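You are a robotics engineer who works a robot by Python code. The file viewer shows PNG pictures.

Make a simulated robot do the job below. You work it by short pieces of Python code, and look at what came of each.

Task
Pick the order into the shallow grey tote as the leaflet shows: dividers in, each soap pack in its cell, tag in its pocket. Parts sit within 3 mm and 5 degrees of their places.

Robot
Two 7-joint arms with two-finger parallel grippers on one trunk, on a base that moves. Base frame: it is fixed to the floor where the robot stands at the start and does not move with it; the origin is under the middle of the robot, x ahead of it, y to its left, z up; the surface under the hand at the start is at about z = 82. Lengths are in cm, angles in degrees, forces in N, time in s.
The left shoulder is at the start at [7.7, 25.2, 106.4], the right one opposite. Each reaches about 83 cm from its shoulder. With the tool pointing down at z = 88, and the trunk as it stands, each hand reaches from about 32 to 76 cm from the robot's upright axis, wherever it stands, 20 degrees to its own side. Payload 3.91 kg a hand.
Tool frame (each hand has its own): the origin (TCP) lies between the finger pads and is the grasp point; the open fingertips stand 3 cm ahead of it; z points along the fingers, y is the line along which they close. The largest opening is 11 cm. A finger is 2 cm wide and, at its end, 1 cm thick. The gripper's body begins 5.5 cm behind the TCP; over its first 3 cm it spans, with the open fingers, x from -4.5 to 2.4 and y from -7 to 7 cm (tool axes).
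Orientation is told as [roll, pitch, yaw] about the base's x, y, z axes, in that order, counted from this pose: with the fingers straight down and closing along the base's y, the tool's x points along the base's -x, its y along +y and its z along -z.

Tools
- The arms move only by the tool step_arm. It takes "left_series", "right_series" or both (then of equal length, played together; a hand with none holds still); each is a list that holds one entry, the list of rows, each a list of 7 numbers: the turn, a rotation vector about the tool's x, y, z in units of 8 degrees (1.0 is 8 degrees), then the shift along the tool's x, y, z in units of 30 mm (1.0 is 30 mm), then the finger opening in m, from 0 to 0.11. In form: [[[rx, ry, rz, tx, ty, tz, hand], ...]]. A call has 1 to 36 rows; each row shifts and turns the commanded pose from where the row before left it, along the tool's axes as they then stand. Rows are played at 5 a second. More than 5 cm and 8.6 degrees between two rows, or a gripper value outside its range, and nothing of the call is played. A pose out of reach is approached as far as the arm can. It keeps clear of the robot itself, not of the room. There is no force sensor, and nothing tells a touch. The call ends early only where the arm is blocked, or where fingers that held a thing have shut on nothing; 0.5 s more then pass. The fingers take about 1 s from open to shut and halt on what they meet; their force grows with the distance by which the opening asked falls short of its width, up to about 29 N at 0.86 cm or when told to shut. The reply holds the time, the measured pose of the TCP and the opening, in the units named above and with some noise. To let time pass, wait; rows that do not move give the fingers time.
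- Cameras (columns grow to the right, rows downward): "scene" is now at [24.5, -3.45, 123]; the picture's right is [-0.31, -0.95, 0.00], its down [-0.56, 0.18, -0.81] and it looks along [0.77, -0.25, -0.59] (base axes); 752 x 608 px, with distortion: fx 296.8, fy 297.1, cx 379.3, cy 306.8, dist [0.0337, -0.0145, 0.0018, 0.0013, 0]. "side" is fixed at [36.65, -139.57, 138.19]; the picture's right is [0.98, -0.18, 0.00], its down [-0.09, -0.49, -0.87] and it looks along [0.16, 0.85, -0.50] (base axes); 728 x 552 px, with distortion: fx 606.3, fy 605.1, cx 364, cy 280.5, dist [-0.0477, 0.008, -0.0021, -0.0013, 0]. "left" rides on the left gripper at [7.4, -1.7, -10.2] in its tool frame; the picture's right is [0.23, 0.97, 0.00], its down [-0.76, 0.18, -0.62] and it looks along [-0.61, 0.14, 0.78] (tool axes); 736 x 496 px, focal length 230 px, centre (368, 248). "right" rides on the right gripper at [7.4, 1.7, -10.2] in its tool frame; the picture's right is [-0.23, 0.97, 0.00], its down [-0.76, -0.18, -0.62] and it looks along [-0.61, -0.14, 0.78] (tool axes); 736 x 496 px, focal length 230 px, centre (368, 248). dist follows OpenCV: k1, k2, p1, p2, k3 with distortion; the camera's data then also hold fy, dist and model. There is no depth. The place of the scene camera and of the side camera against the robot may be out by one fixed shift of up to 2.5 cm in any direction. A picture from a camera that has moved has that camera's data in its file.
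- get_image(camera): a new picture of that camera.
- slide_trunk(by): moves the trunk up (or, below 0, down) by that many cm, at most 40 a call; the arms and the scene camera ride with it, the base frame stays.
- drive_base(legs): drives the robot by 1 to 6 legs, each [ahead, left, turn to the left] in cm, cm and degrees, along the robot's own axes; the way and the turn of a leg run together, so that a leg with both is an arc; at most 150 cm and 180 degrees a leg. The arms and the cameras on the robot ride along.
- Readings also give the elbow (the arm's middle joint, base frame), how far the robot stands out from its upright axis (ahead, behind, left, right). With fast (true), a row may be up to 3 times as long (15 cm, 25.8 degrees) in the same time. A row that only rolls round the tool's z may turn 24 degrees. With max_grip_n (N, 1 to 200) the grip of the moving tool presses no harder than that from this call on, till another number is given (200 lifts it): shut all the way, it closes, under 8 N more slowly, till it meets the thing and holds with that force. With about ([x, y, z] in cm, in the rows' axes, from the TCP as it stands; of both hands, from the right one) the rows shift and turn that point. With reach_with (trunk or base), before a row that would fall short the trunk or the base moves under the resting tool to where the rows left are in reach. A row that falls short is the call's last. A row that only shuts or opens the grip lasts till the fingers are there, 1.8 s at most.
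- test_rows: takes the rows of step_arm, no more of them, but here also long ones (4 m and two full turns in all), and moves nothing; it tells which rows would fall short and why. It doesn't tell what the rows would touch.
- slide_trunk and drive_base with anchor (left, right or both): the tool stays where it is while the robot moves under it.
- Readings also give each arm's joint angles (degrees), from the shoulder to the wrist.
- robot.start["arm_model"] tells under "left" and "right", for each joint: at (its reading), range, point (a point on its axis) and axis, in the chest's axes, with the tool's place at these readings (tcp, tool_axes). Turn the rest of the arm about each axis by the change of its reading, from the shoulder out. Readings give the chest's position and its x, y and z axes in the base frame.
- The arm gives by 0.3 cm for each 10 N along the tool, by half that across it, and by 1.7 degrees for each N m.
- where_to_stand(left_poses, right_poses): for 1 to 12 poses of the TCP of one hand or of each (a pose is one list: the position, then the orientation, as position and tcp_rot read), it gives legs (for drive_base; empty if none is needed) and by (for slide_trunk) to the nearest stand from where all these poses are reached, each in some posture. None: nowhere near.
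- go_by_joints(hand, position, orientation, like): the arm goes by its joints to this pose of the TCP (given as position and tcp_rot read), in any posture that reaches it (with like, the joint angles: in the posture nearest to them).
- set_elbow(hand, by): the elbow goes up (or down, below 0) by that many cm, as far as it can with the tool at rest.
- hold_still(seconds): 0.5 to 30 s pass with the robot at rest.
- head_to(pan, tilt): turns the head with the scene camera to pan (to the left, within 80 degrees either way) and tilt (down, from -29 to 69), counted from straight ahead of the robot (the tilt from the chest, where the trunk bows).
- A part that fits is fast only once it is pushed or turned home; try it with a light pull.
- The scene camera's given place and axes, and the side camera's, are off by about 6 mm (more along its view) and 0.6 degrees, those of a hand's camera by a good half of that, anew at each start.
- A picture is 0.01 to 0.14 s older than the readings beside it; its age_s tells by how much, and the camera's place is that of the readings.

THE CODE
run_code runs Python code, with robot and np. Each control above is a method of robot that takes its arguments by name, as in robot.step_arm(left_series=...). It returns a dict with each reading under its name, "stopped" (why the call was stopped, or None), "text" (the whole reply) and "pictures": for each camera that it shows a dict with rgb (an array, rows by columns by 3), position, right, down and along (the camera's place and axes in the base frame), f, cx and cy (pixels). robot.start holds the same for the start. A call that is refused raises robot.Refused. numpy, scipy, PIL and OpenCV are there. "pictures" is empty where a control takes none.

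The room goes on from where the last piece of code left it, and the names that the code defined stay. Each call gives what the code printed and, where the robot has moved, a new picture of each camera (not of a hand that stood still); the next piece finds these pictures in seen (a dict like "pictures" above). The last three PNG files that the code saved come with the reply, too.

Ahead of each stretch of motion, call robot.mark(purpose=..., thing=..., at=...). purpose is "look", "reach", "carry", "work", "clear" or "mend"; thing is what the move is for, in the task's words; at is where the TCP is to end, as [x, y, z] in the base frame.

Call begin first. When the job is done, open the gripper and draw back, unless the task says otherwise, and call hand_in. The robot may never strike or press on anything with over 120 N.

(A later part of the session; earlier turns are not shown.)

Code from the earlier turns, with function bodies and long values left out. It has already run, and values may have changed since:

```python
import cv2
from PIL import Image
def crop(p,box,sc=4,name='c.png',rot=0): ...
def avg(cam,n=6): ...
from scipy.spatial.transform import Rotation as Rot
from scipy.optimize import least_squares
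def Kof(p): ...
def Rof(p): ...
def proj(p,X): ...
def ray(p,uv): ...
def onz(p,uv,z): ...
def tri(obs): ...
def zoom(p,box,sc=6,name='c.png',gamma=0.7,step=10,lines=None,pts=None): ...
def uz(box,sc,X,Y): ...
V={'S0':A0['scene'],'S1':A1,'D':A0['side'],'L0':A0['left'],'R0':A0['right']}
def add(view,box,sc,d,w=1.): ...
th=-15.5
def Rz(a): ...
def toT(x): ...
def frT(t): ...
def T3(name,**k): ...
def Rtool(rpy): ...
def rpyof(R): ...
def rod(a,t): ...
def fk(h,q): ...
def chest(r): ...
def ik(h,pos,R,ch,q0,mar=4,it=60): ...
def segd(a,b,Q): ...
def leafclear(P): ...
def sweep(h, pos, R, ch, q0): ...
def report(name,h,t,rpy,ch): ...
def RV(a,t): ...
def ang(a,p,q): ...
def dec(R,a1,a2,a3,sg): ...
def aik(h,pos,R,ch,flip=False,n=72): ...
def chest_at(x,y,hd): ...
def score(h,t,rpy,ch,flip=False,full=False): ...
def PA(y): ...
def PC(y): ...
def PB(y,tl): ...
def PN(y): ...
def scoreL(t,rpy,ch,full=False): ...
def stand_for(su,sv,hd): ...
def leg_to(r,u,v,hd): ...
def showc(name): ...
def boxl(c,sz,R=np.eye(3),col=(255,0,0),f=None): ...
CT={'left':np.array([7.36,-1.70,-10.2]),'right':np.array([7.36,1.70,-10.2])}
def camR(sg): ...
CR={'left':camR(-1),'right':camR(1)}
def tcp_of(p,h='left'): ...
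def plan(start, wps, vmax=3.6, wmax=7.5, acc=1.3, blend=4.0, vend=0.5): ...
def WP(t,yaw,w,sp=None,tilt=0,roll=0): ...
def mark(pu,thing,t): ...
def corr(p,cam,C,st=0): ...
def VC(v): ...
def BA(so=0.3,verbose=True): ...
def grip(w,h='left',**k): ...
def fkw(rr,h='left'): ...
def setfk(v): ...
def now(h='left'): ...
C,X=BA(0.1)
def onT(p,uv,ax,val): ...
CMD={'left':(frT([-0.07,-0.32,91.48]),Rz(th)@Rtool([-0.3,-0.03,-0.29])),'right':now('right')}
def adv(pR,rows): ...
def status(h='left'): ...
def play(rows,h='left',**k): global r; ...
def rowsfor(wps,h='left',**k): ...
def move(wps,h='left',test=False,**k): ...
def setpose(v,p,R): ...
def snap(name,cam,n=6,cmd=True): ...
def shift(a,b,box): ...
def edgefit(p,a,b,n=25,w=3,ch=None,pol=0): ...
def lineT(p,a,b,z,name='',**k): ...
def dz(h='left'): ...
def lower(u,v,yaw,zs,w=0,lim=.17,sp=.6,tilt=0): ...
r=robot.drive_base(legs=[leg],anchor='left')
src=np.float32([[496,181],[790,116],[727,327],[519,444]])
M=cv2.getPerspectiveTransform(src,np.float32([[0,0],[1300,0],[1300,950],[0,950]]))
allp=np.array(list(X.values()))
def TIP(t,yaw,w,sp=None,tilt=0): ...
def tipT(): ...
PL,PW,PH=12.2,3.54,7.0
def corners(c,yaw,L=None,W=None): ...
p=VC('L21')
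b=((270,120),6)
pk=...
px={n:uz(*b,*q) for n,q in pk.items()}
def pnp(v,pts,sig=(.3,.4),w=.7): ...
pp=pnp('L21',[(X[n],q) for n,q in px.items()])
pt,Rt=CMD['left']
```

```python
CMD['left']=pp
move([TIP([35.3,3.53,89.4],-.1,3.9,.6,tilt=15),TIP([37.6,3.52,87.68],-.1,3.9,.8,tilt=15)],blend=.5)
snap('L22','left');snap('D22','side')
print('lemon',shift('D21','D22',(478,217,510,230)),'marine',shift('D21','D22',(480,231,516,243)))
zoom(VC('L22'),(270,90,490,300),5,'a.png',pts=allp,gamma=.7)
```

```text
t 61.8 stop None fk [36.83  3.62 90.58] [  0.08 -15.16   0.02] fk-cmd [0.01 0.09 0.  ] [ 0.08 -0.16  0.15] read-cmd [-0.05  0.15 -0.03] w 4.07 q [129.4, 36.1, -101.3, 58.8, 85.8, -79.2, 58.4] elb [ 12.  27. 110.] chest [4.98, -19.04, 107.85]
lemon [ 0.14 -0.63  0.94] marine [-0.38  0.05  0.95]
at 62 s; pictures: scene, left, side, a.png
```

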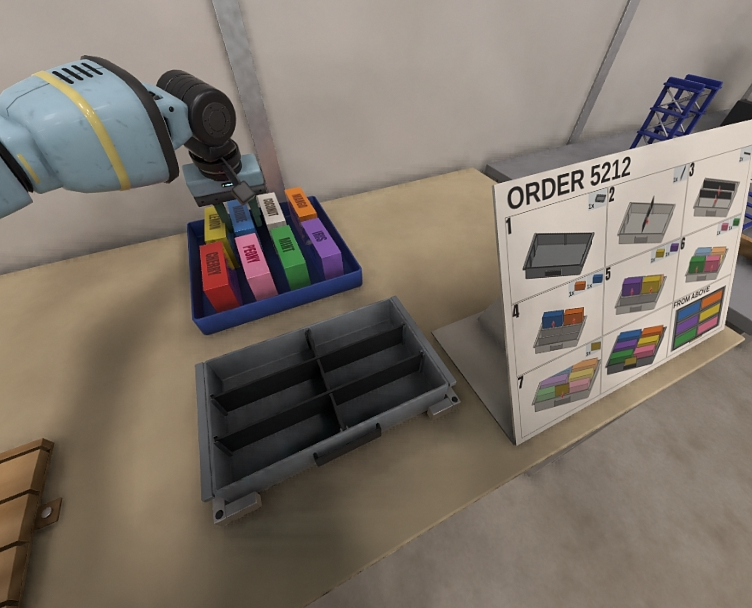

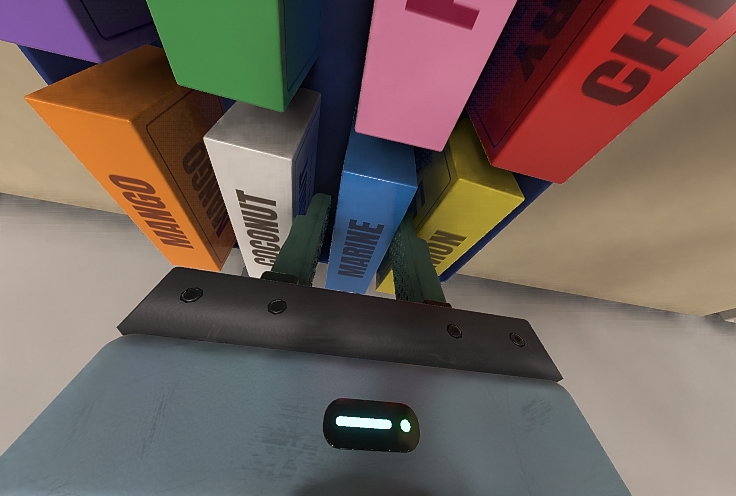

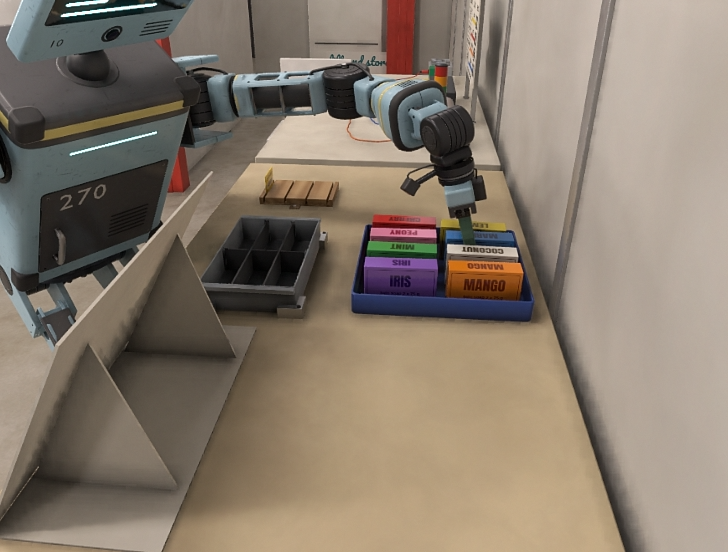

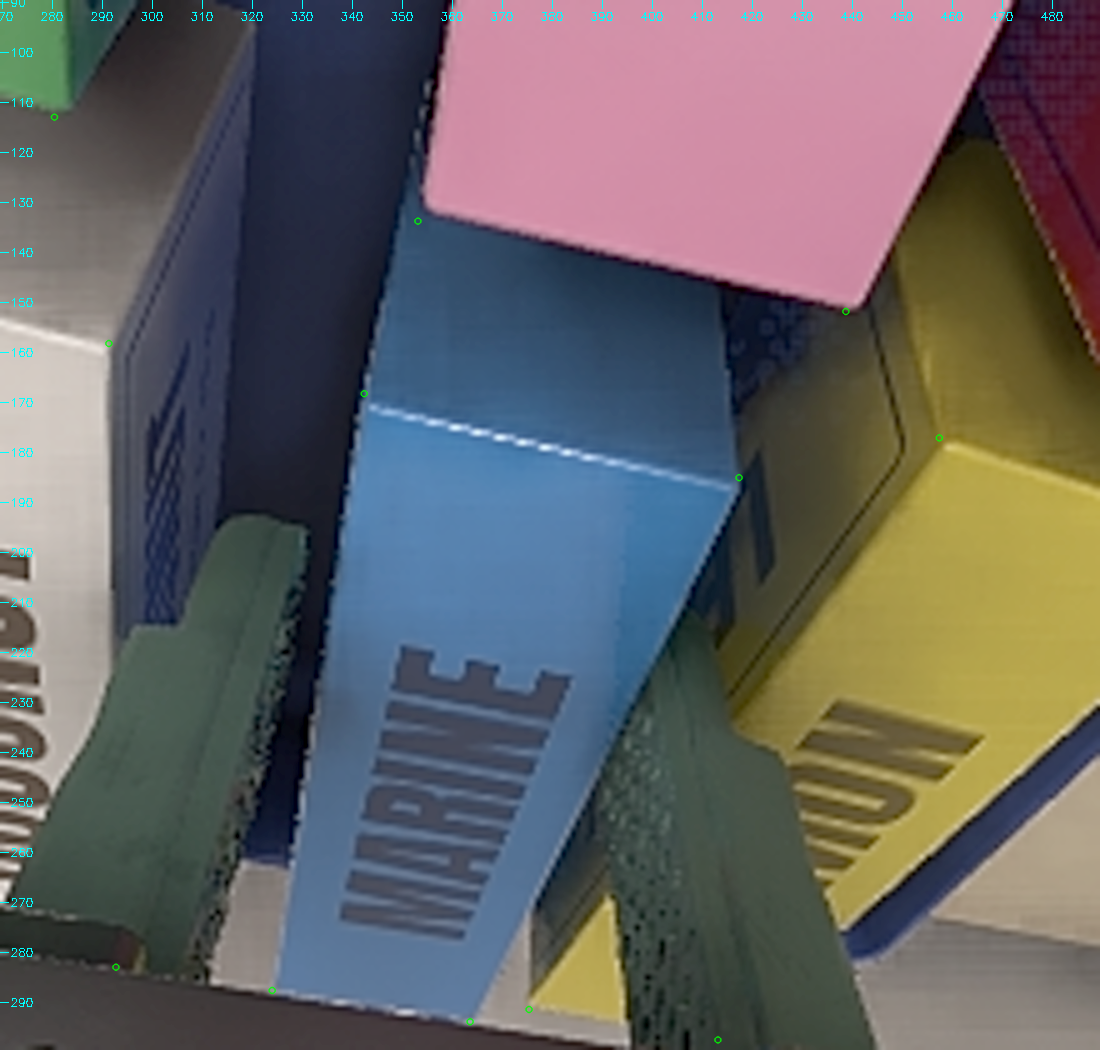

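```python
play([[0,0,0,0,.05,0,0.0],[0,0,0,0,0,0,0.0]],max_grip_n=20)
snap('L23','left');print(r['left_width'])
assert 3.1<r['left_width']<3.7
mark('carry','blue soap pack (MARINE)',toT(TIP([5.27,8.08,87.65],-90.3,0,tilt=15)[0]))
t=tipT()
move([TIP(t+[0,0,2],-.1,0,1.2,tilt=15),TIP(t+[0,0,9.5],-.1,0,2.5,tilt=15),TIP([5.27,8.08,97],-90.3,0,tilt=15),TIP([5.27,8.08,93.0],-90.3,0,1.5,tilt=15)],blend=[1,2,2])
snap('L24','left');snap('S24','scene');snap('D24','side')
zoom(VC('L24'),(130,20,500,310),3,'a.png',gamma=.55)
zoom(VC('D24'),(195,170,345,320),7,'b.png',gamma=.6)
zoom(VC('S24'),(180,270,470,530),4,'c.png',gamma=.55)
```

```text
t 62.3 stop None fk [36.89  3.74 90.57] [ -0.01 -15.18   0.12] fk-cmd [ 0.06  0.07 -0.  ] [-0.01 -0.18  0.22] read-cmd [-0.01 -0.    0.04] w 3.53 q [129.4, 36.3, -101.3, 58.9, 85.8, -79.1, 58.4] elb [ 13.  28. 110.] chest [4.98, -19.04, 107.85]
3.53
t 67.0 stop None fk [ 5.37  8.78 95.96] [ -0.36 -14.93 -89.77] fk-cmd [ 0.09 -0.08  0.07] [0.07 0.34 0.44] read-cmd [-0.04 -0.09 -0.03] w 3.5 q [138.3, 64.7, -92.0, 132.0, 100.6, -80.1, 13.0] elb [  9.  44. 111.] chest [5.09, -19.07, 107.54]
at 67 s; pictures: scene, left, side, a.png, b.png, c.png
```

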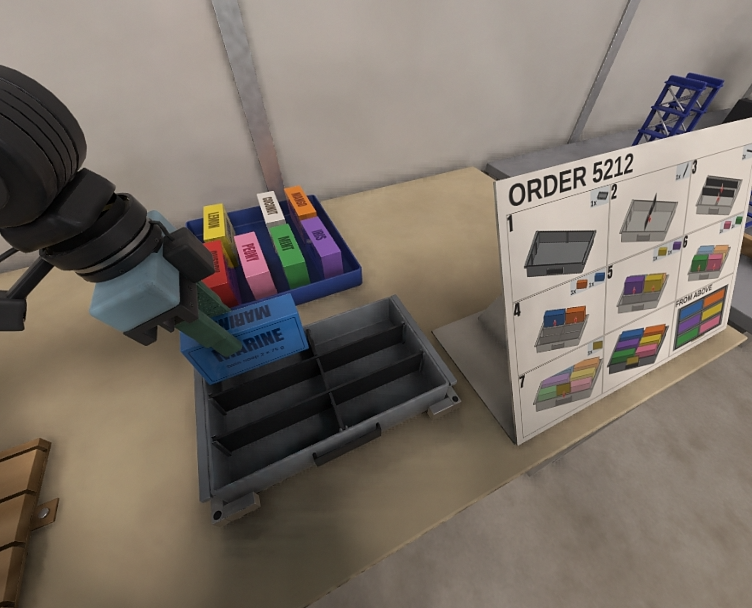

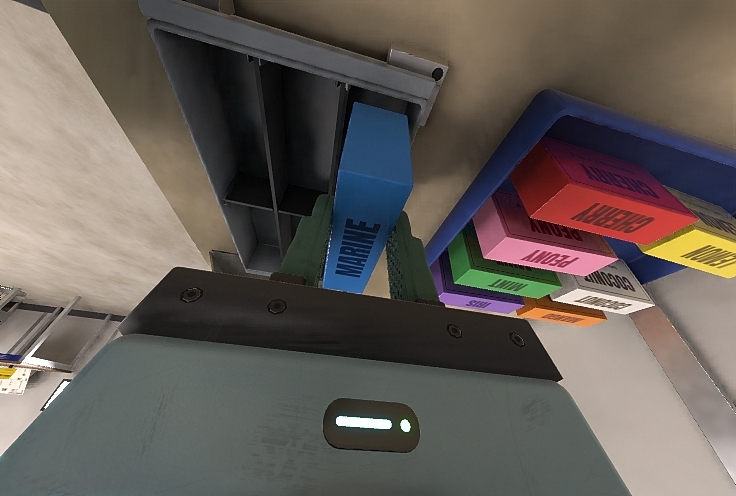

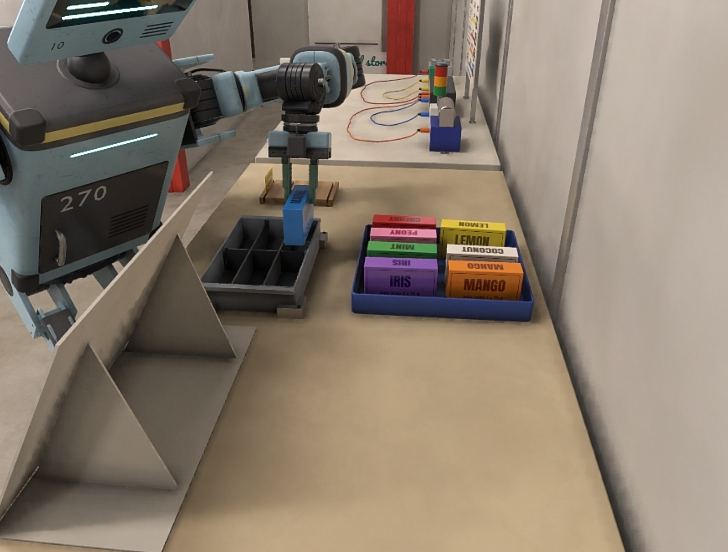

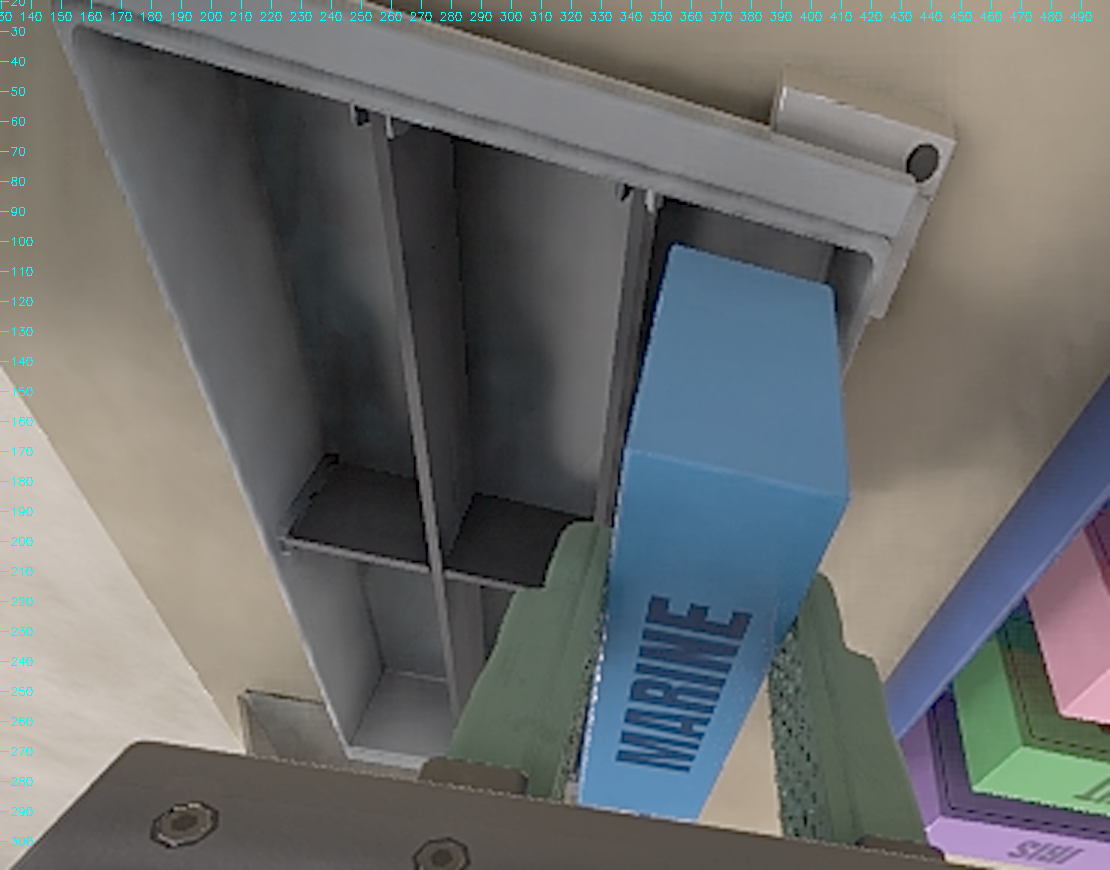

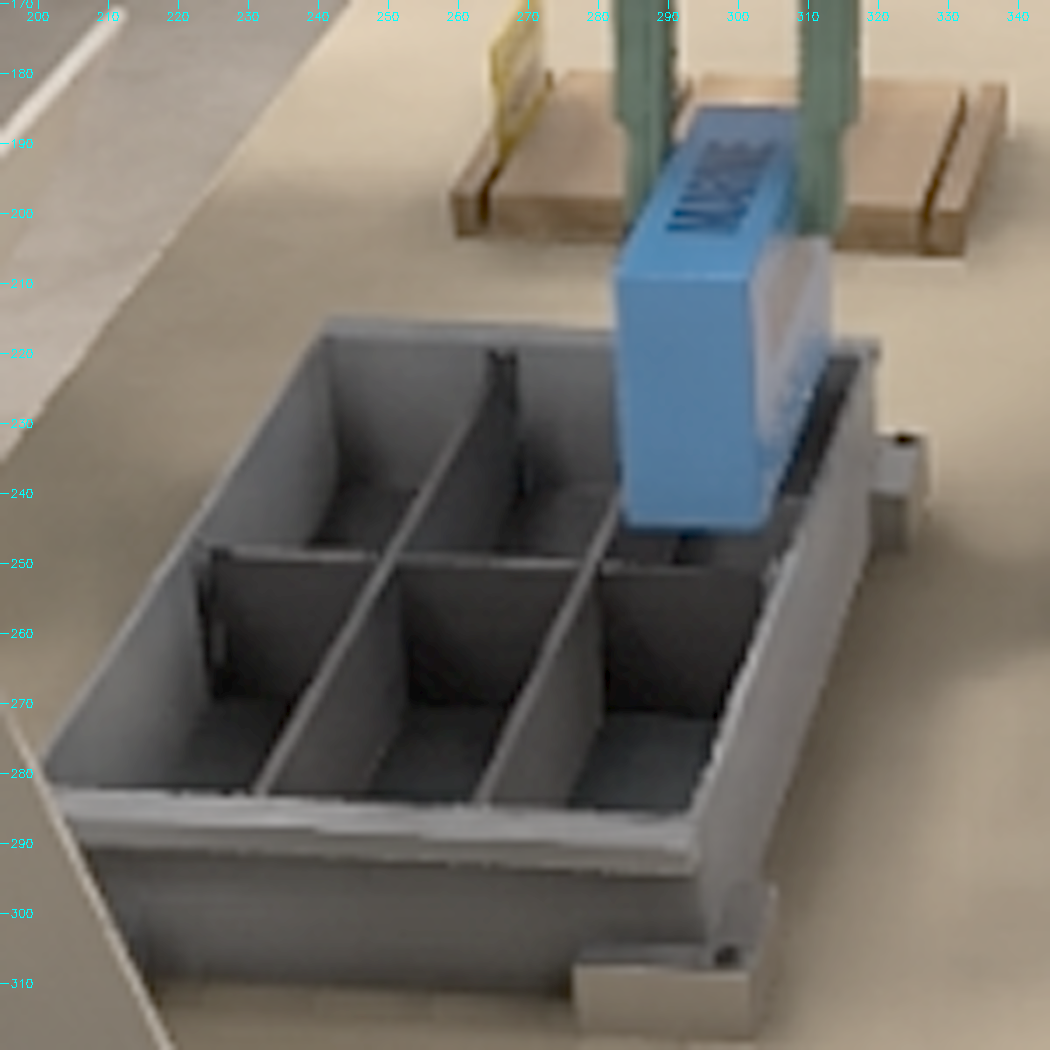

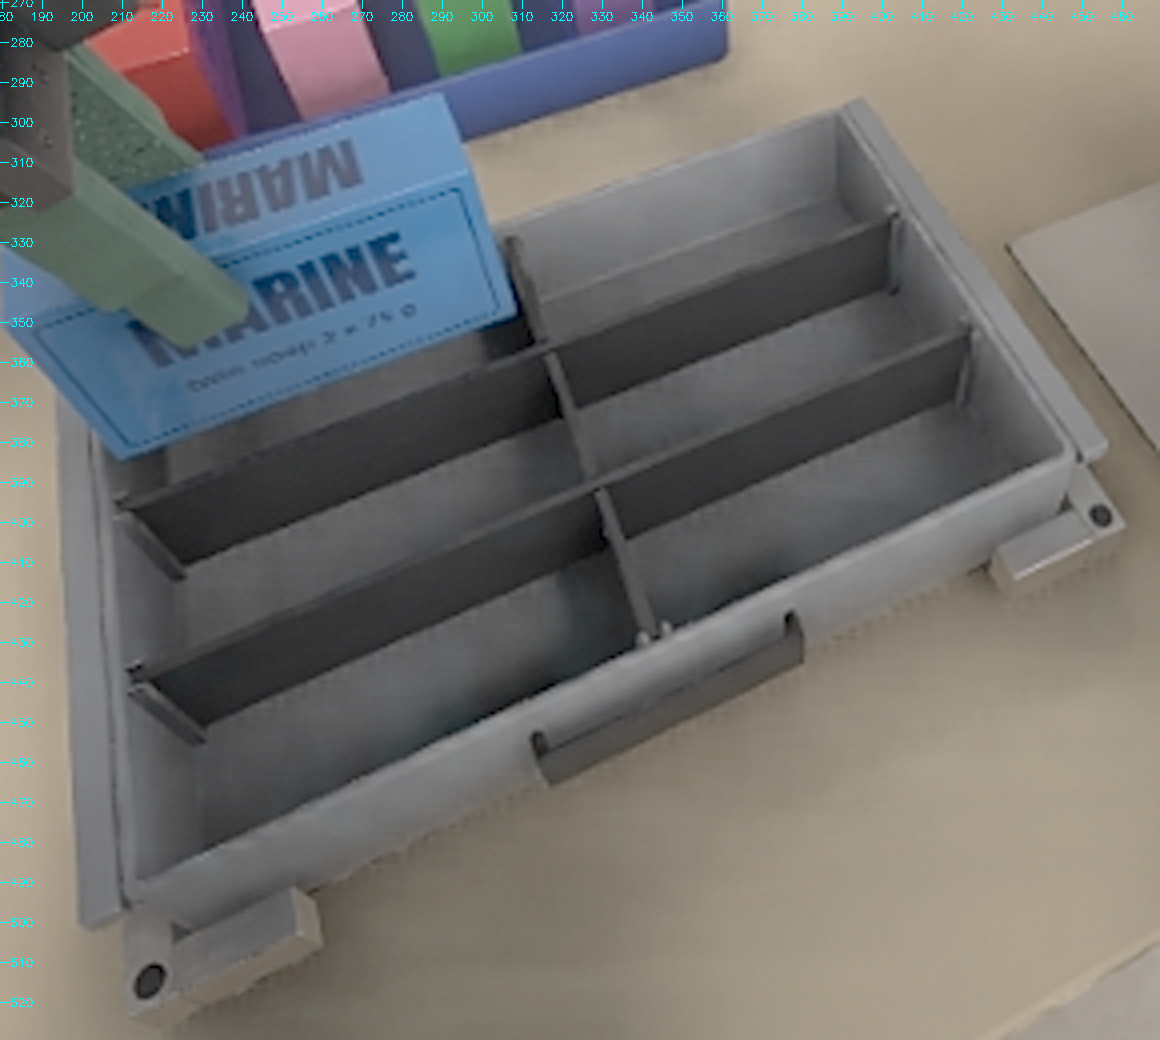

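```python
def fitobj(obs,c0,yaw0,sig=(1,1,.15,.3,.3,3),w=.7,name=''):
    # obs: (camera, object point, pixel); pose in T frame
    def pose(x): return np.array(c0,float)+x[:3],Rot.from_rotvec(x[3:],degrees=True).as_matrix()@Rz(yaw0)
    def res(x):
        c,R=pose(x);return np.r_[np.concatenate([(proj(p,frT(c+R@np.array(a,float)))[0]-b)/w for p,a,b in obs]),x/np.array(sig)]
    so=least_squares(res,np.zeros(6),loss='soft_l1');c,R=pose(so.x)
    print(name,'c',c,'tilt u,v',so.x[3:5],'yaw %.2f'%(yaw0+so.x[5]),'res',(so.fun[:-6]*w).round(1));return c,R
TP=dict(inFL=(-7.95,13.42,0),inBL=(7.95,13.42,0),inFR=(-7.95,-13.42,0),inBR=(7.95,-13.42,0),xF=(-2.7,0,-.3),xB=(2.7,0,-.3),sF=(-7.77,0,-.3),sB=(7.77,0,-.3),
L1a=(-3.04,13.15,-.08),L1b=(-2.36,13.15,-.08),L2a=(2.36,13.15,-.08),L2b=(3.04,13.15,-.08),R1a=(-3.04,-13.15,-.08),R1b=(-2.36,-13.15,-.08),R2a=(2.36,-13.15,-.08),R2b=(3.04,-13.15,-.08),
fFL=(-8.25,14.68,0),fBL=(8.25,14.68,0),fFR=(-8.25,-14.68,0),fBR=(8.25,-14.68,0))
def tobs(v,box,sc,**k): return [(VC(v),TP[n],uz(box,sc,*q)) for n,q in k.items()]
def pobs(v,box,sc,**k):
    # pack lying along v: names like tFL (top/bottom, Front/Back, Left/Right); origin at the top centre
    return [(VC(v),((-1 if n[1]=='F' else 1)*PW/2,(1 if n[2]=='L' else -1)*PL/2,0 if n[0]=='t' else -PH),uz(box,sc,*q)) for n,q in k.items()]
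tc,tR=fitobj(tobs('L24',(130,20),3,inFL=(70,24),inBL=(881,252),inFR=(349,748),xF=(435,570),L1a=(354,112),L1b=(390,127),L2a=(617,190),L2b=(651,201),sF=(283,543),fBL=(919,179)),[-.2,-.3,87.04],-.3,name='tote L')
pc,pR=fitobj(pobs('L24',(130,20),3,bFL=(671,240),bBL=(834,283),tFL=(623,449),tBL=(851,498)),[5.27,6.48,94.82],-.3,sig=(1,1,.15,2,.5,.4),name='pack L')
tc2,_=fitobj(tobs('S24',(180,270),4,fFL=(80,925),fFR=(1109,443),fBR=(862,97),xF=(597,486),xB=(549,348),inFL=(134,884),inFR=(1066,450))+tobs('D24',(195,170),7,xF=(391,556),xB=(593,565),fBL=(880,342),fFL=(327,317),fBR=(693,853)),[-.2,-.3,87.04],-.3,name='tote SD')
pc2,_=fitobj(pobs('S24',(180,270),4,bFL=(119,460),bFR=(518,318),tFR=(467,165),tBR=(441,91))+pobs('D24',(195,170),7,tFR=(614,274),tBR=(751,279),bFR=(626,527),bBR=(763,532),tFL=(697,105)),[5.27,6.48,94.82],-.3,sig=(1,1,.3,2,1,1),name='pack SD')
print((pc-tc)@tR,(pc2-tc2)@tR)
print('slip',shift('L23','L24',(335,215,385,280)),shift('L23','L24',(345,165,405,195)))
```

```text
tote L c [-0.16 -0.14 87.02] tilt u,v [-0.18  0.04] yaw -0.54 res [-0.  -1.4 -0.9 -0.5  0.6 -0.3  0.6  1.1 -0.4  1.  -0.6 -0.7  1.8  0.4  1.1 -0.3  0.2  0.1 -0.5  3.1]
pack L c [ 5.26  6.5  94.81] tilt u,v [1.   0.07] yaw -0.16 res [-0.1 -0.1  0.   0.1  0.1 -0.3 -0.   0.3]
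tote SD c [-0.18 -0.21 87.05] tilt u,v [0.07 0.12] yaw -0.17 res [-0.2 -0.  -0.7 -0.1  0.1  0.2  0.1 -0.8 -0.8 -0.5  0.2  0.2  0.1  0.  -0.5  0.6 -0.7  0.5  0.1 -0.3  0.1  0.5 -0.5 -0.2]
pack SD c [ 5.38  6.44 94.82] tilt u,v [-0.2   1.01] yaw 0.30 res [-0.   0.  -0.4 -2.1  0.8  0.8 -0.3 -0.1 -0.1  0.2 -0.1  0.4  0.1 -0.7 -0.5 -0.4  0.4  0.3]
[5.35 6.66 7.82] [5.49 6.67 7.8 ]
slip [12.05 -2.95  0.45] None
at 67 s; pictures: none, as the robot has not moved
```

```python
move([TIP([5.29,8.16,92.5],-90.7,0,1.0,tilt=15),TIP([5.29,8.16,88.4],-90.7,0,1.3,tilt=15),TIP([5.29,8.16,87.55],-90.7,0,.45,tilt=15)],blend=.2,vend=.3)
snap('L25','left');snap('S25','scene');snap('D25','side')
zoom(VC('L25'),(130,20,500,310),3,'a.png',gamma=.55)
zoom(VC('D25'),(195,170,345,320),7,'b.png',gamma=.6)
```

```text
t 68.4 stop None fk [ 5.1   8.81 90.5 ] [  0.02 -15.11 -90.35] fk-cmd [-0.2  -0.13  0.05] [-0.11 -0.01  0.35] read-cmd [-0.02 -0.19  0.08] w 3.5 q [132.4, 65.7, -96.7, 134.2, 91.5, -74.3, 13.3] elb [  9.  44. 109.] chest [4.85, -19.07, 107.57]
at 68 s; pictures: scene, left, side, a.png, b.png
```

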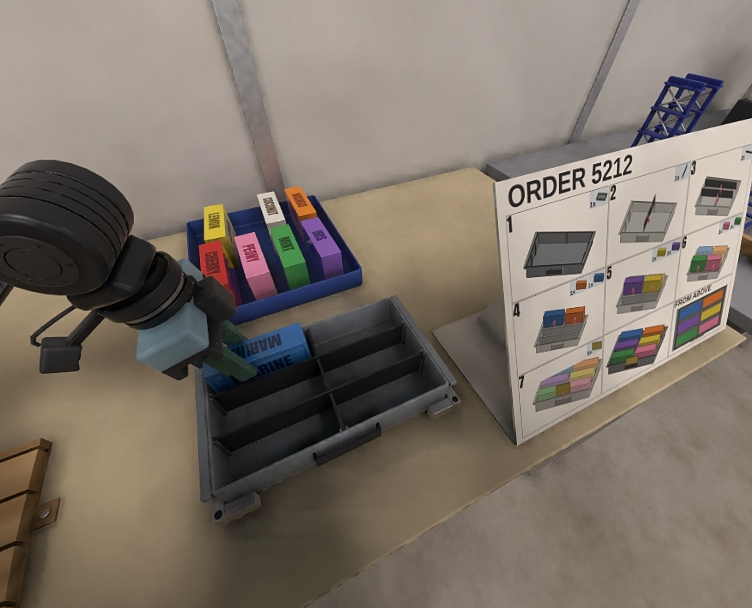

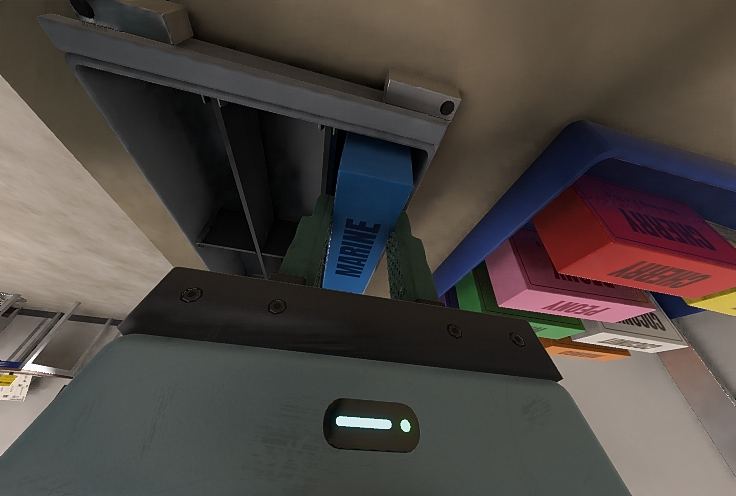

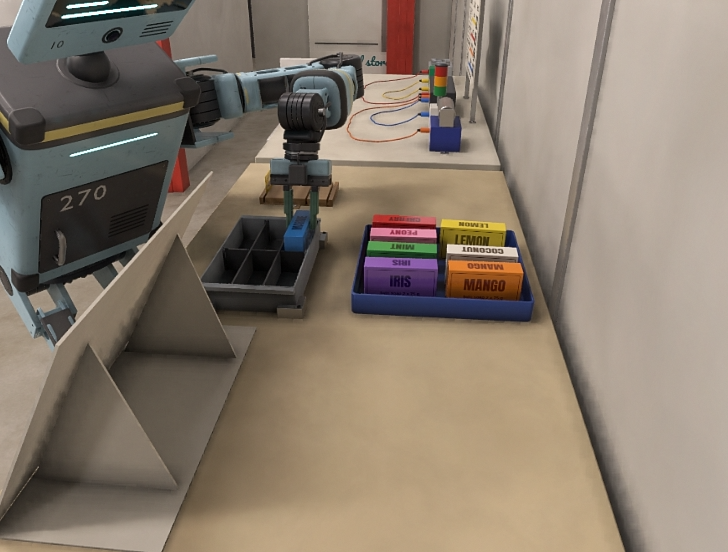

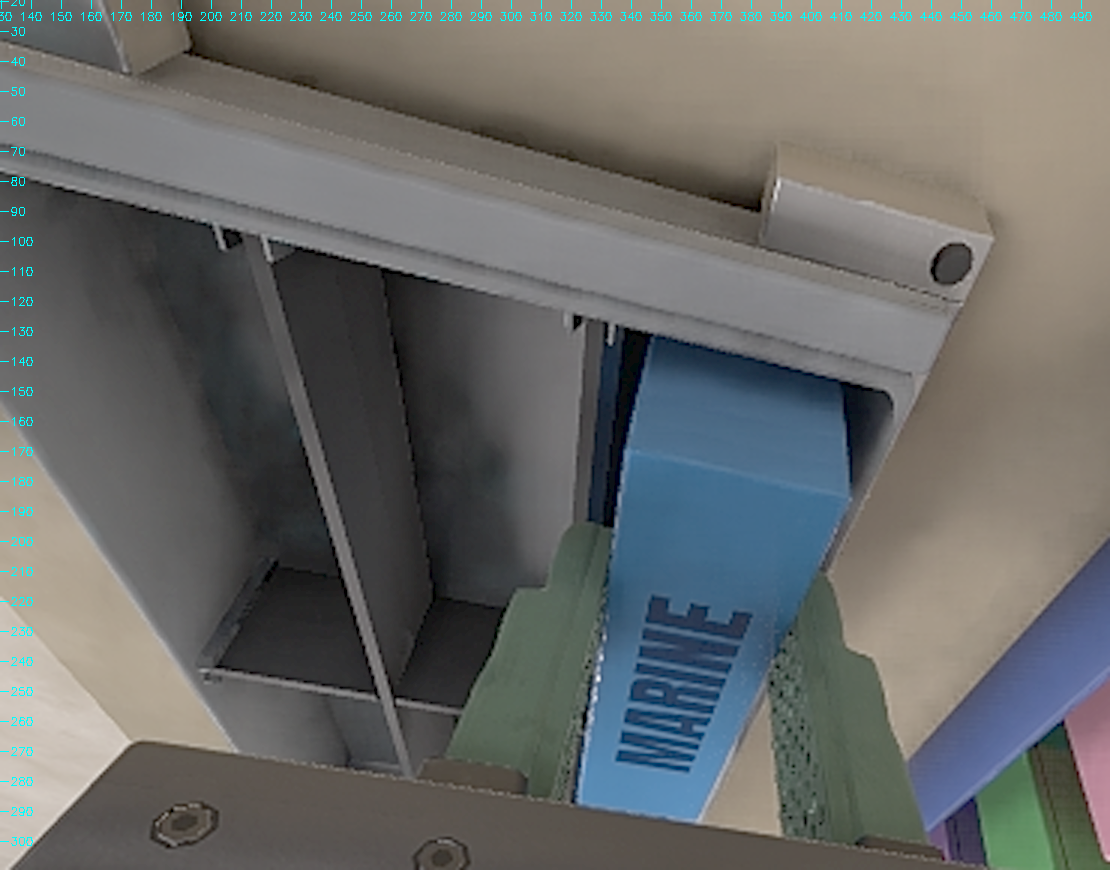

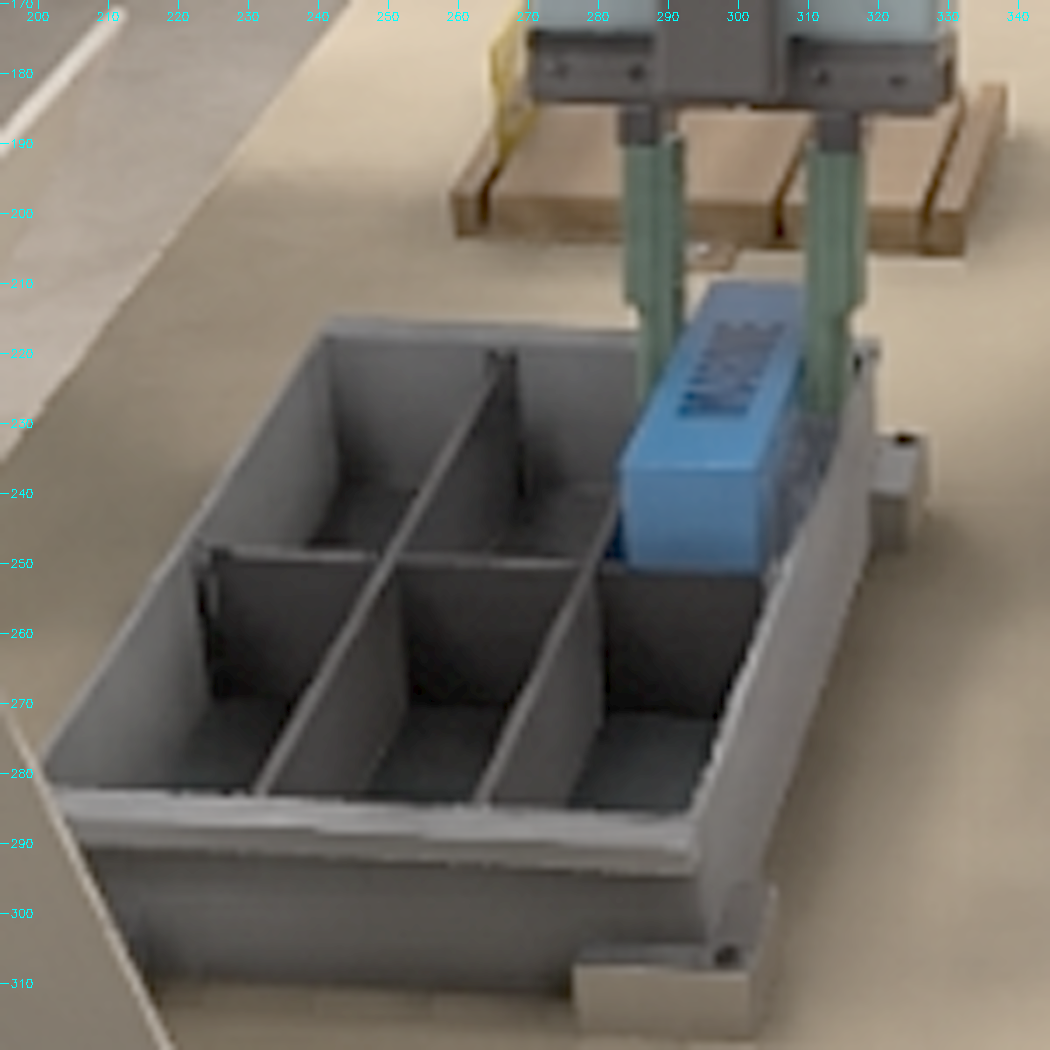

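```python
tc,tR=fitobj(tobs('L25',(130,20),3,inBL=(899,391),xF=(385,700),L1a=(219,236),L1b=(267,249),L2a=(567,321),L2b=(611,334),sF=(207,673))+tobs('L25',(0,0),1,inFL=(72,63),fFL=(40,24)),[-.2,-.2,87.04],-.3,name='tote L')
pc,pR=fitobj(pobs('L25',(130,20),3,bFL=(671,240),bBL=(834,283),tFL=(623,449),tBL=(851,498)),[5.29,6.56,89.37],-.7,sig=(1,1,.15,2,.5,.4),name='pack L')
print((pc-tc)@tR,(pc-pR[:,2]*3.5-tc)@tR)
print(shift('L24','L25',(345,215,380,280)))
```

```text
tote L c [-0.17 -0.2  86.95] tilt u,v [-0.1   0.04] yaw -0.39 res [-1.  -0.5  0.3  0.6 -0.1  0.8 -0.5  0.3  0.9  0.9 -0.1 -0.1  0.6 -0.1  3.  -0.1 -0.5 -3.6]
pack L c [ 5.27  6.58 89.36] tilt u,v [1.   0.06] yaw -0.56 res [-0.1 -0.1  0.   0.1  0.1 -0.3 -0.   0.3]
[5.39 6.81 2.43] [ 5.39  6.88 -1.07]
[-0.14 -0.01  0.96]
at 68 s; pictures: none, as the robot has not moved
```

```python
mark('clear','blue soap pack (MARINE)',toT(CMD['left'][0])+[0,0,4])
play([[0,0,0,0,0,0,.047]])
mark('reach','orange soap pack (MANGO)',toT(TIP([37.8,-8.3,87.85],0,4,tilt=30)[0]))
t=tipT()
move([TIP(t+[0,0,5.5],-90.7,4.7,2,tilt=15),TIP([36.5,-8.3,93.2],.2,4.7,tilt=30),TIP([37.4,-8.3,91.0],.2,4.7,1.5,tilt=30)],blend=2.5)
snap('L26','left');snap('S26','scene');snap('D26','side')
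zoom(VC('L26'),(270,80,490,300),5,'a.png',pts=allp,gamma=.8)
zoom(VC('S26'),(180,270,470,530),4,'c.png',gamma=.55)
print('marine after release',shift('D25','D26',(282,228,305,250)))
```

```text
t 69.0 stop None fk [ 5.12  8.85 90.39] [ -0.03 -15.09 -90.34] fk-cmd [-0.18 -0.09 -0.06] [-0.09  0.03  0.35] read-cmd [-0.07 -0.17 -0.05] w 4.72 q [132.3, 65.8, -96.8, 134.2, 91.4, -74.2, 13.2] elb [  9.  44. 109.] chest [4.85, -19.08, 107.57]
t 73.0 stop None fk [36.11 -8.2  93.54] [  0.2  -29.88   0.25] fk-cmd [ 0.21  0.1  -0.05] [0.17 0.12 0.15] read-cmd [ 0.17  0.01 -0.18] w 4.72 q [129.4, 19.2, -99.4, 48.9, 72.2, -77.0, 67.7] elb [ 10.  18. 110.] chest [5.03, -19.12, 107.42]
marine after release [ 0.13 -0.82  0.96]
at 73 s; pictures: scene, left, side, a.png, c.png
```

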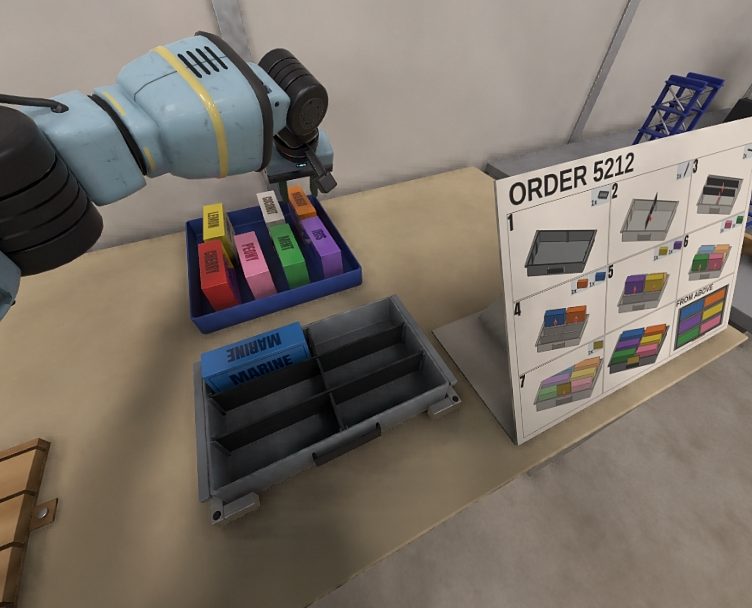

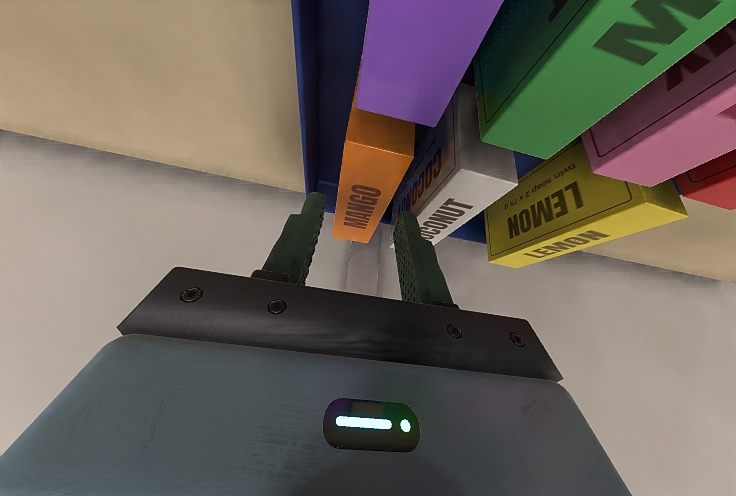

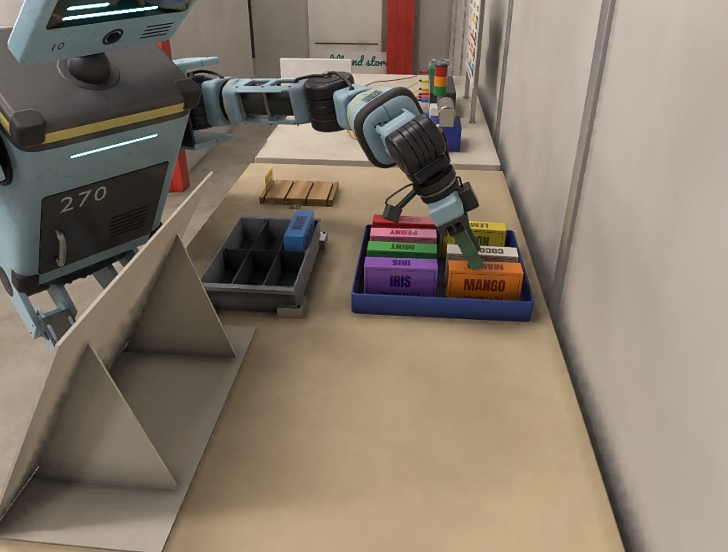

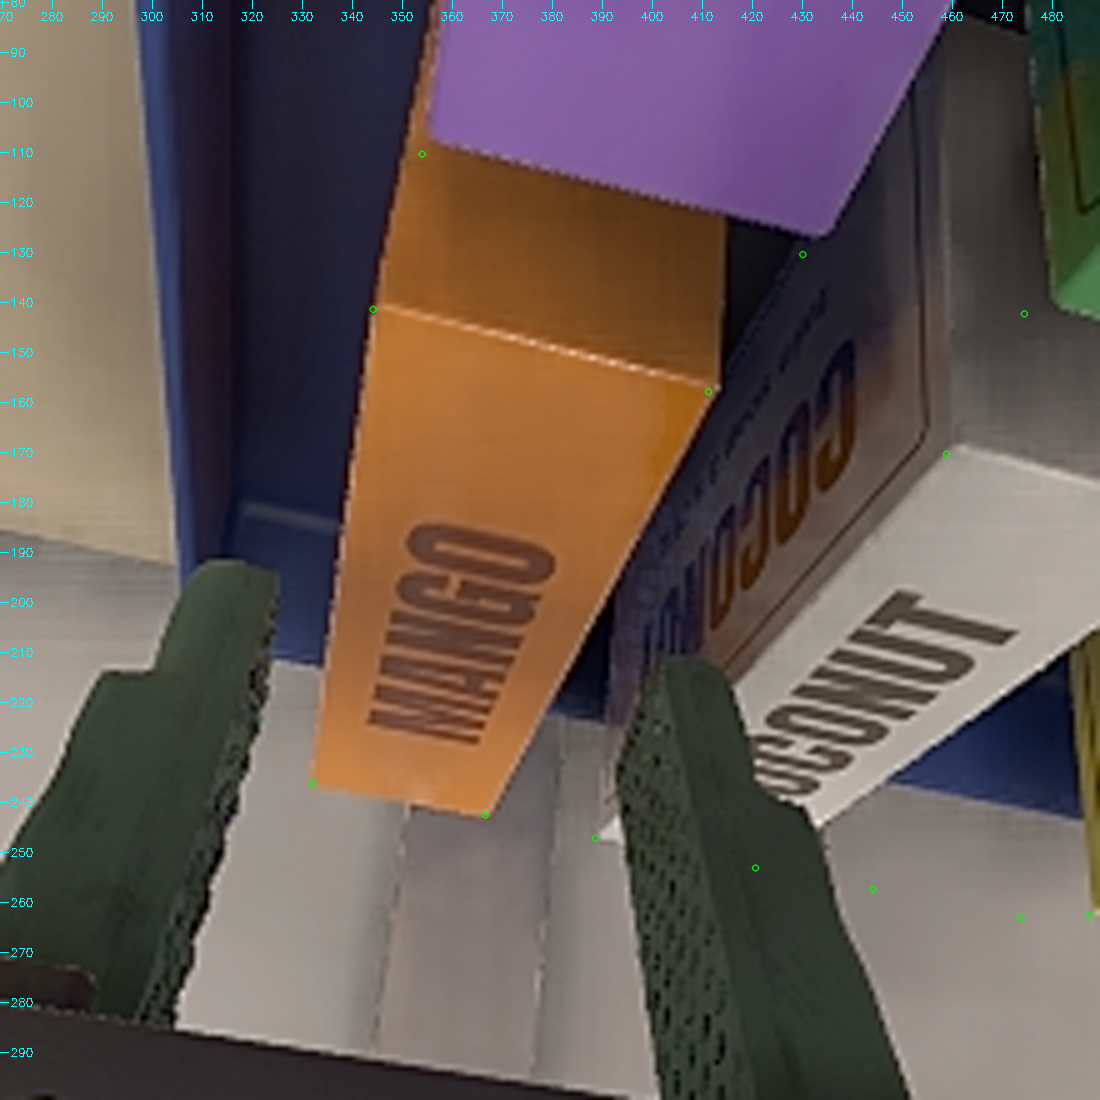

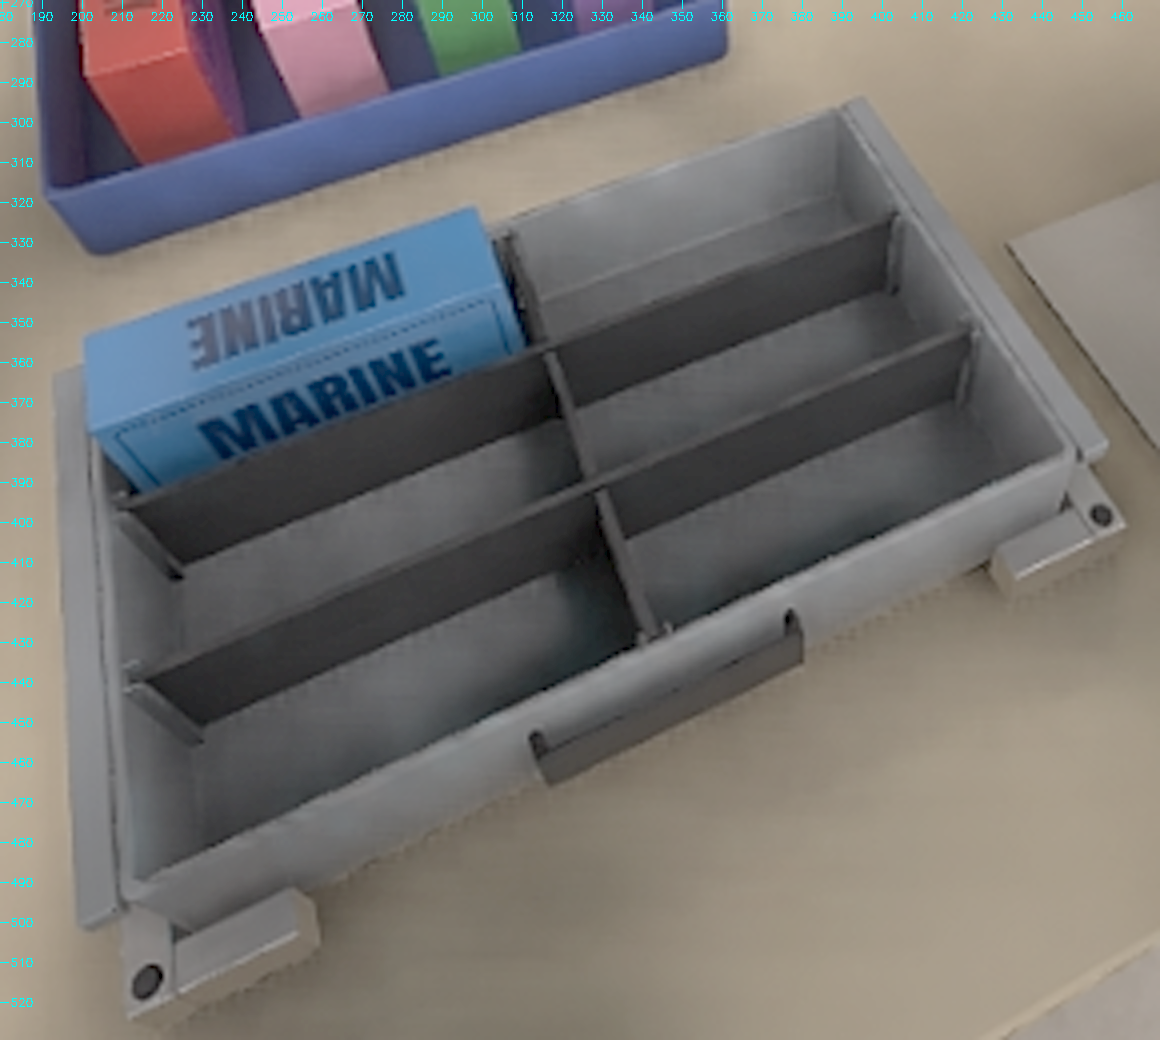

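```python
tobsS=dict(fFL=(80,925),fFR=(1109,443),fBR=(862,97),fBL=(52,374),xF=(597,486),xB=(548,348),inFL=(134,884),inFR=(1066,450))
tc2,tR2=fitobj(tobs('S26',(180,270),4,**tobsS),[-.2,-.2,87.04],-.3,sig=(1,1,.01,.1,.1,3),name='tote S')
pc2,_=fitobj(pobs('S26',(180,270),4,tFL=(88,428),tBL=(83,336),tFR=(503,277),tBR=(475,205)),[5.27,6.6,89.47],-.3,sig=(1,1,.03,.1,.1,3),name='pack S')
print((pc2-tc2)@tR2)
p=VC('L26');b=((270,80),5)
pk=dict(mangoFR=(373,304),mangoFL=(721,386),mangoBL=(489,819),mangoBR=(312,786),irisBR=(424,138),irisBL=(828,239),cocoFR=(955,445))
for n,q in pk.items(): print(n,onT(p,uz(*b,*q),2,89.5),toT(X[n]))
pp=pnp('L26',[(X[n],uz(*b,*q)) for n,q in pk.items()])
zoom(VC('D25'),(265,195,335,265),12,'a.png',gamma=.6)
zoom(VC('D26'),(265,195,335,265),12,'b.png',gamma=.6)
```

```text
tote S c [-0.2  -0.24 87.04] tilt u,v [ 0.01 -0.  ] yaw -0.24 res [-0.5  0.1 -0.3 -0.1  0.5 -0.2  0.2  0.1  0.2 -0.8 -0.4 -0.7  0.   0.4  0.5  0.1]
pack S c [ 5.37  6.48 89.47] tilt u,v [0.   0.01] yaw -0.15 res [ 0.2  0.3 -0.2 -0.3  0.   0.7 -0.1 -0.7]
[5.54 6.75 2.43]
mangoFR [ 33.03 -10.09  89.5 ] [ 33.16 -10.09  89.43]
mangoFL [32.98 -6.45 89.5 ] [33.09 -6.55 89.49]
mangoBL [45.37 -6.42 89.5 ] [45.28 -6.53 89.46]
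mangoBR [ 45.37 -10.01  89.5 ] [ 45.28 -10.01  89.47]
irisBR [31.13 -9.85 89.5 ] [31.3  -9.85 89.48]
irisBL [31.06 -6.22 89.5 ] [31.21 -6.4  89.58]
cocoFR [32.99 -3.81 89.5 ] [33.1  -3.85 89.54]
pnp delta [ 0.3  -0.04 -0.19  0.27  0.06 -0.07] res [ 0.2 -0.6 -0.3 -0.4 -0.2 -0.2  0.2  0.2  0.2  0.  -1.9  0.4  1.8  0.4]
at 73 s; pictures: a.png, b.png
```

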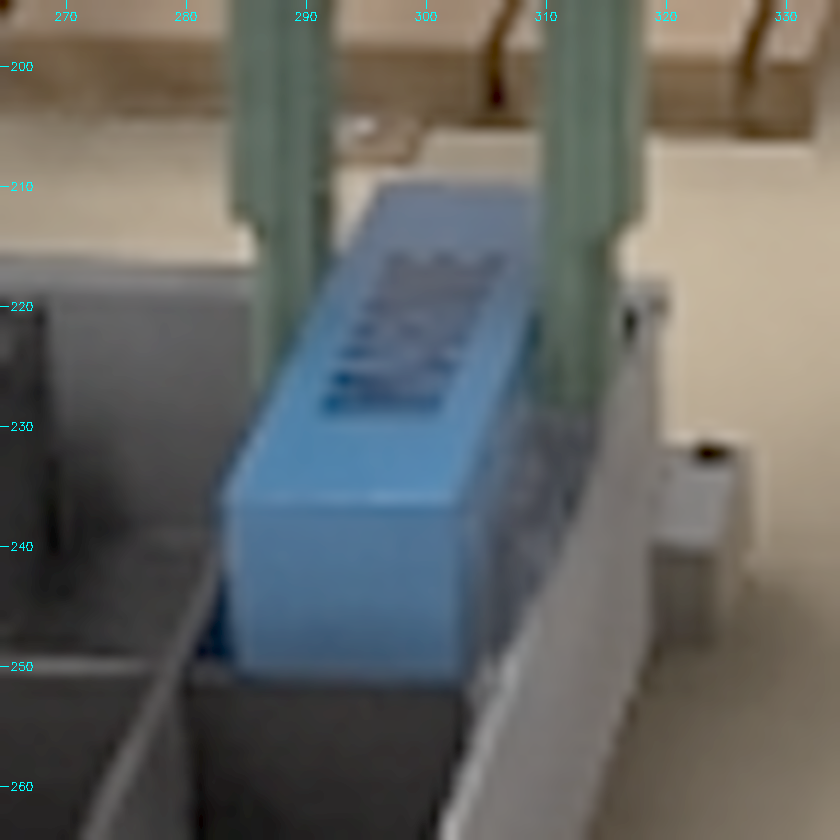

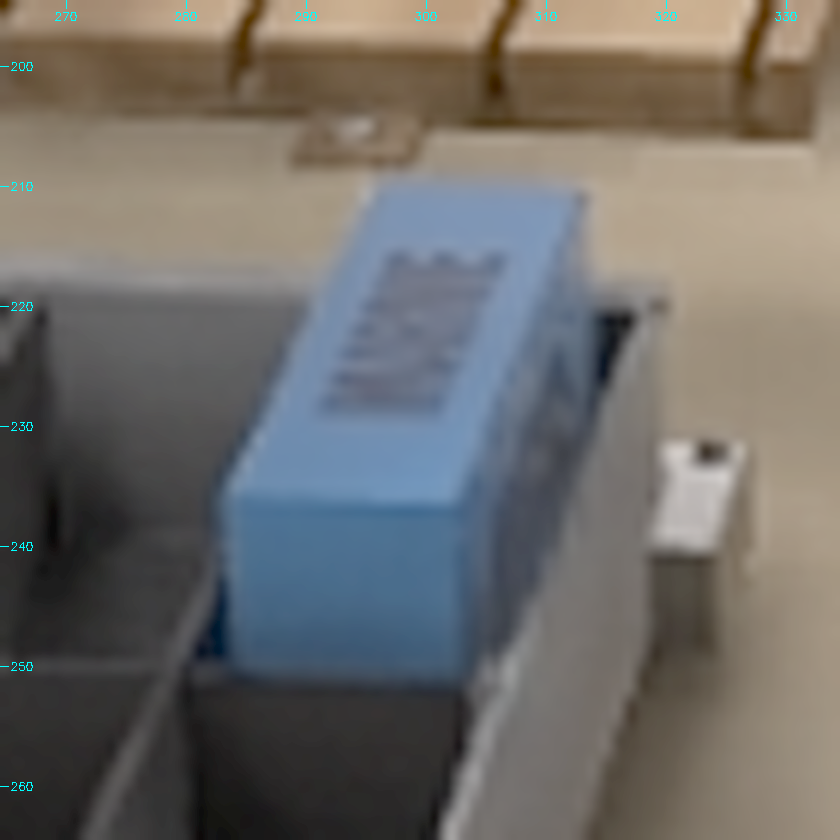

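```python
play(rowsfor([TIP([37.6,-8.25,87.98],.2,4.7,1.2,tilt=30)])+[[0,0,0,0,0,0,0.0]])
snap('L27','left');assert 3.1<r['left_width']<3.7
mark('carry','orange soap pack (MANGO)',toT(TIP([5.17,-5.68,87.75],-90.5,0,tilt=30)[0]))
t=tipT()
move([TIP(t+[0,0,2],.2,0,1.2,tilt=30),TIP(t+[-.5,0,9.5],.2,0,2.5,tilt=30),TIP([5.17,-5.68,97.3],-90.5,0,tilt=30),TIP([5.17,-5.68,95.6],-90.5,0,1.2,tilt=30)],blend=[1,1.5,1])
snap('L28','left');snap('S28','scene');snap('D28','side')
zoom(VC('L28'),(130,0,500,290),3,'a.png',gamma=.55)
zoom(VC('D28'),(195,170,345,320),7,'b.png',gamma=.6)
zoom(VC('S28'),(180,230,470,490),4,'c.png',gamma=.55)
```

```text
t 74.6 stop None fk [36.24 -8.18 90.56] [  0.21 -30.06   0.15] fk-cmd [ 0.14  0.07 -0.02] [ 0.18 -0.06  0.05] read-cmd [ 0.14  0.02 -0.01] w 3.56 q [126.6, 19.4, -99.5, 49.2, 70.4, -74.7, 69.0] elb [ 11.  18. 108.] chest [5.02, -19.11, 107.42]
t 79.0 stop None fk [ 5.2  -4.31 98.22] [  0.2  -29.79 -90.25] fk-cmd [ 0.01 -0.13  0.02] [ 0.21 -0.17  0.34] read-cmd [ 0.01 -0.09  0.03] w 3.51 q [134.4, 48.8, -89.2, 121.7, 92.3, -66.1, 19.9] elb [ 12.  35. 111.] chest [5.03, -19.2, 107.65]
at 79 s; pictures: scene, left, side, a.png, b.png, c.png
```

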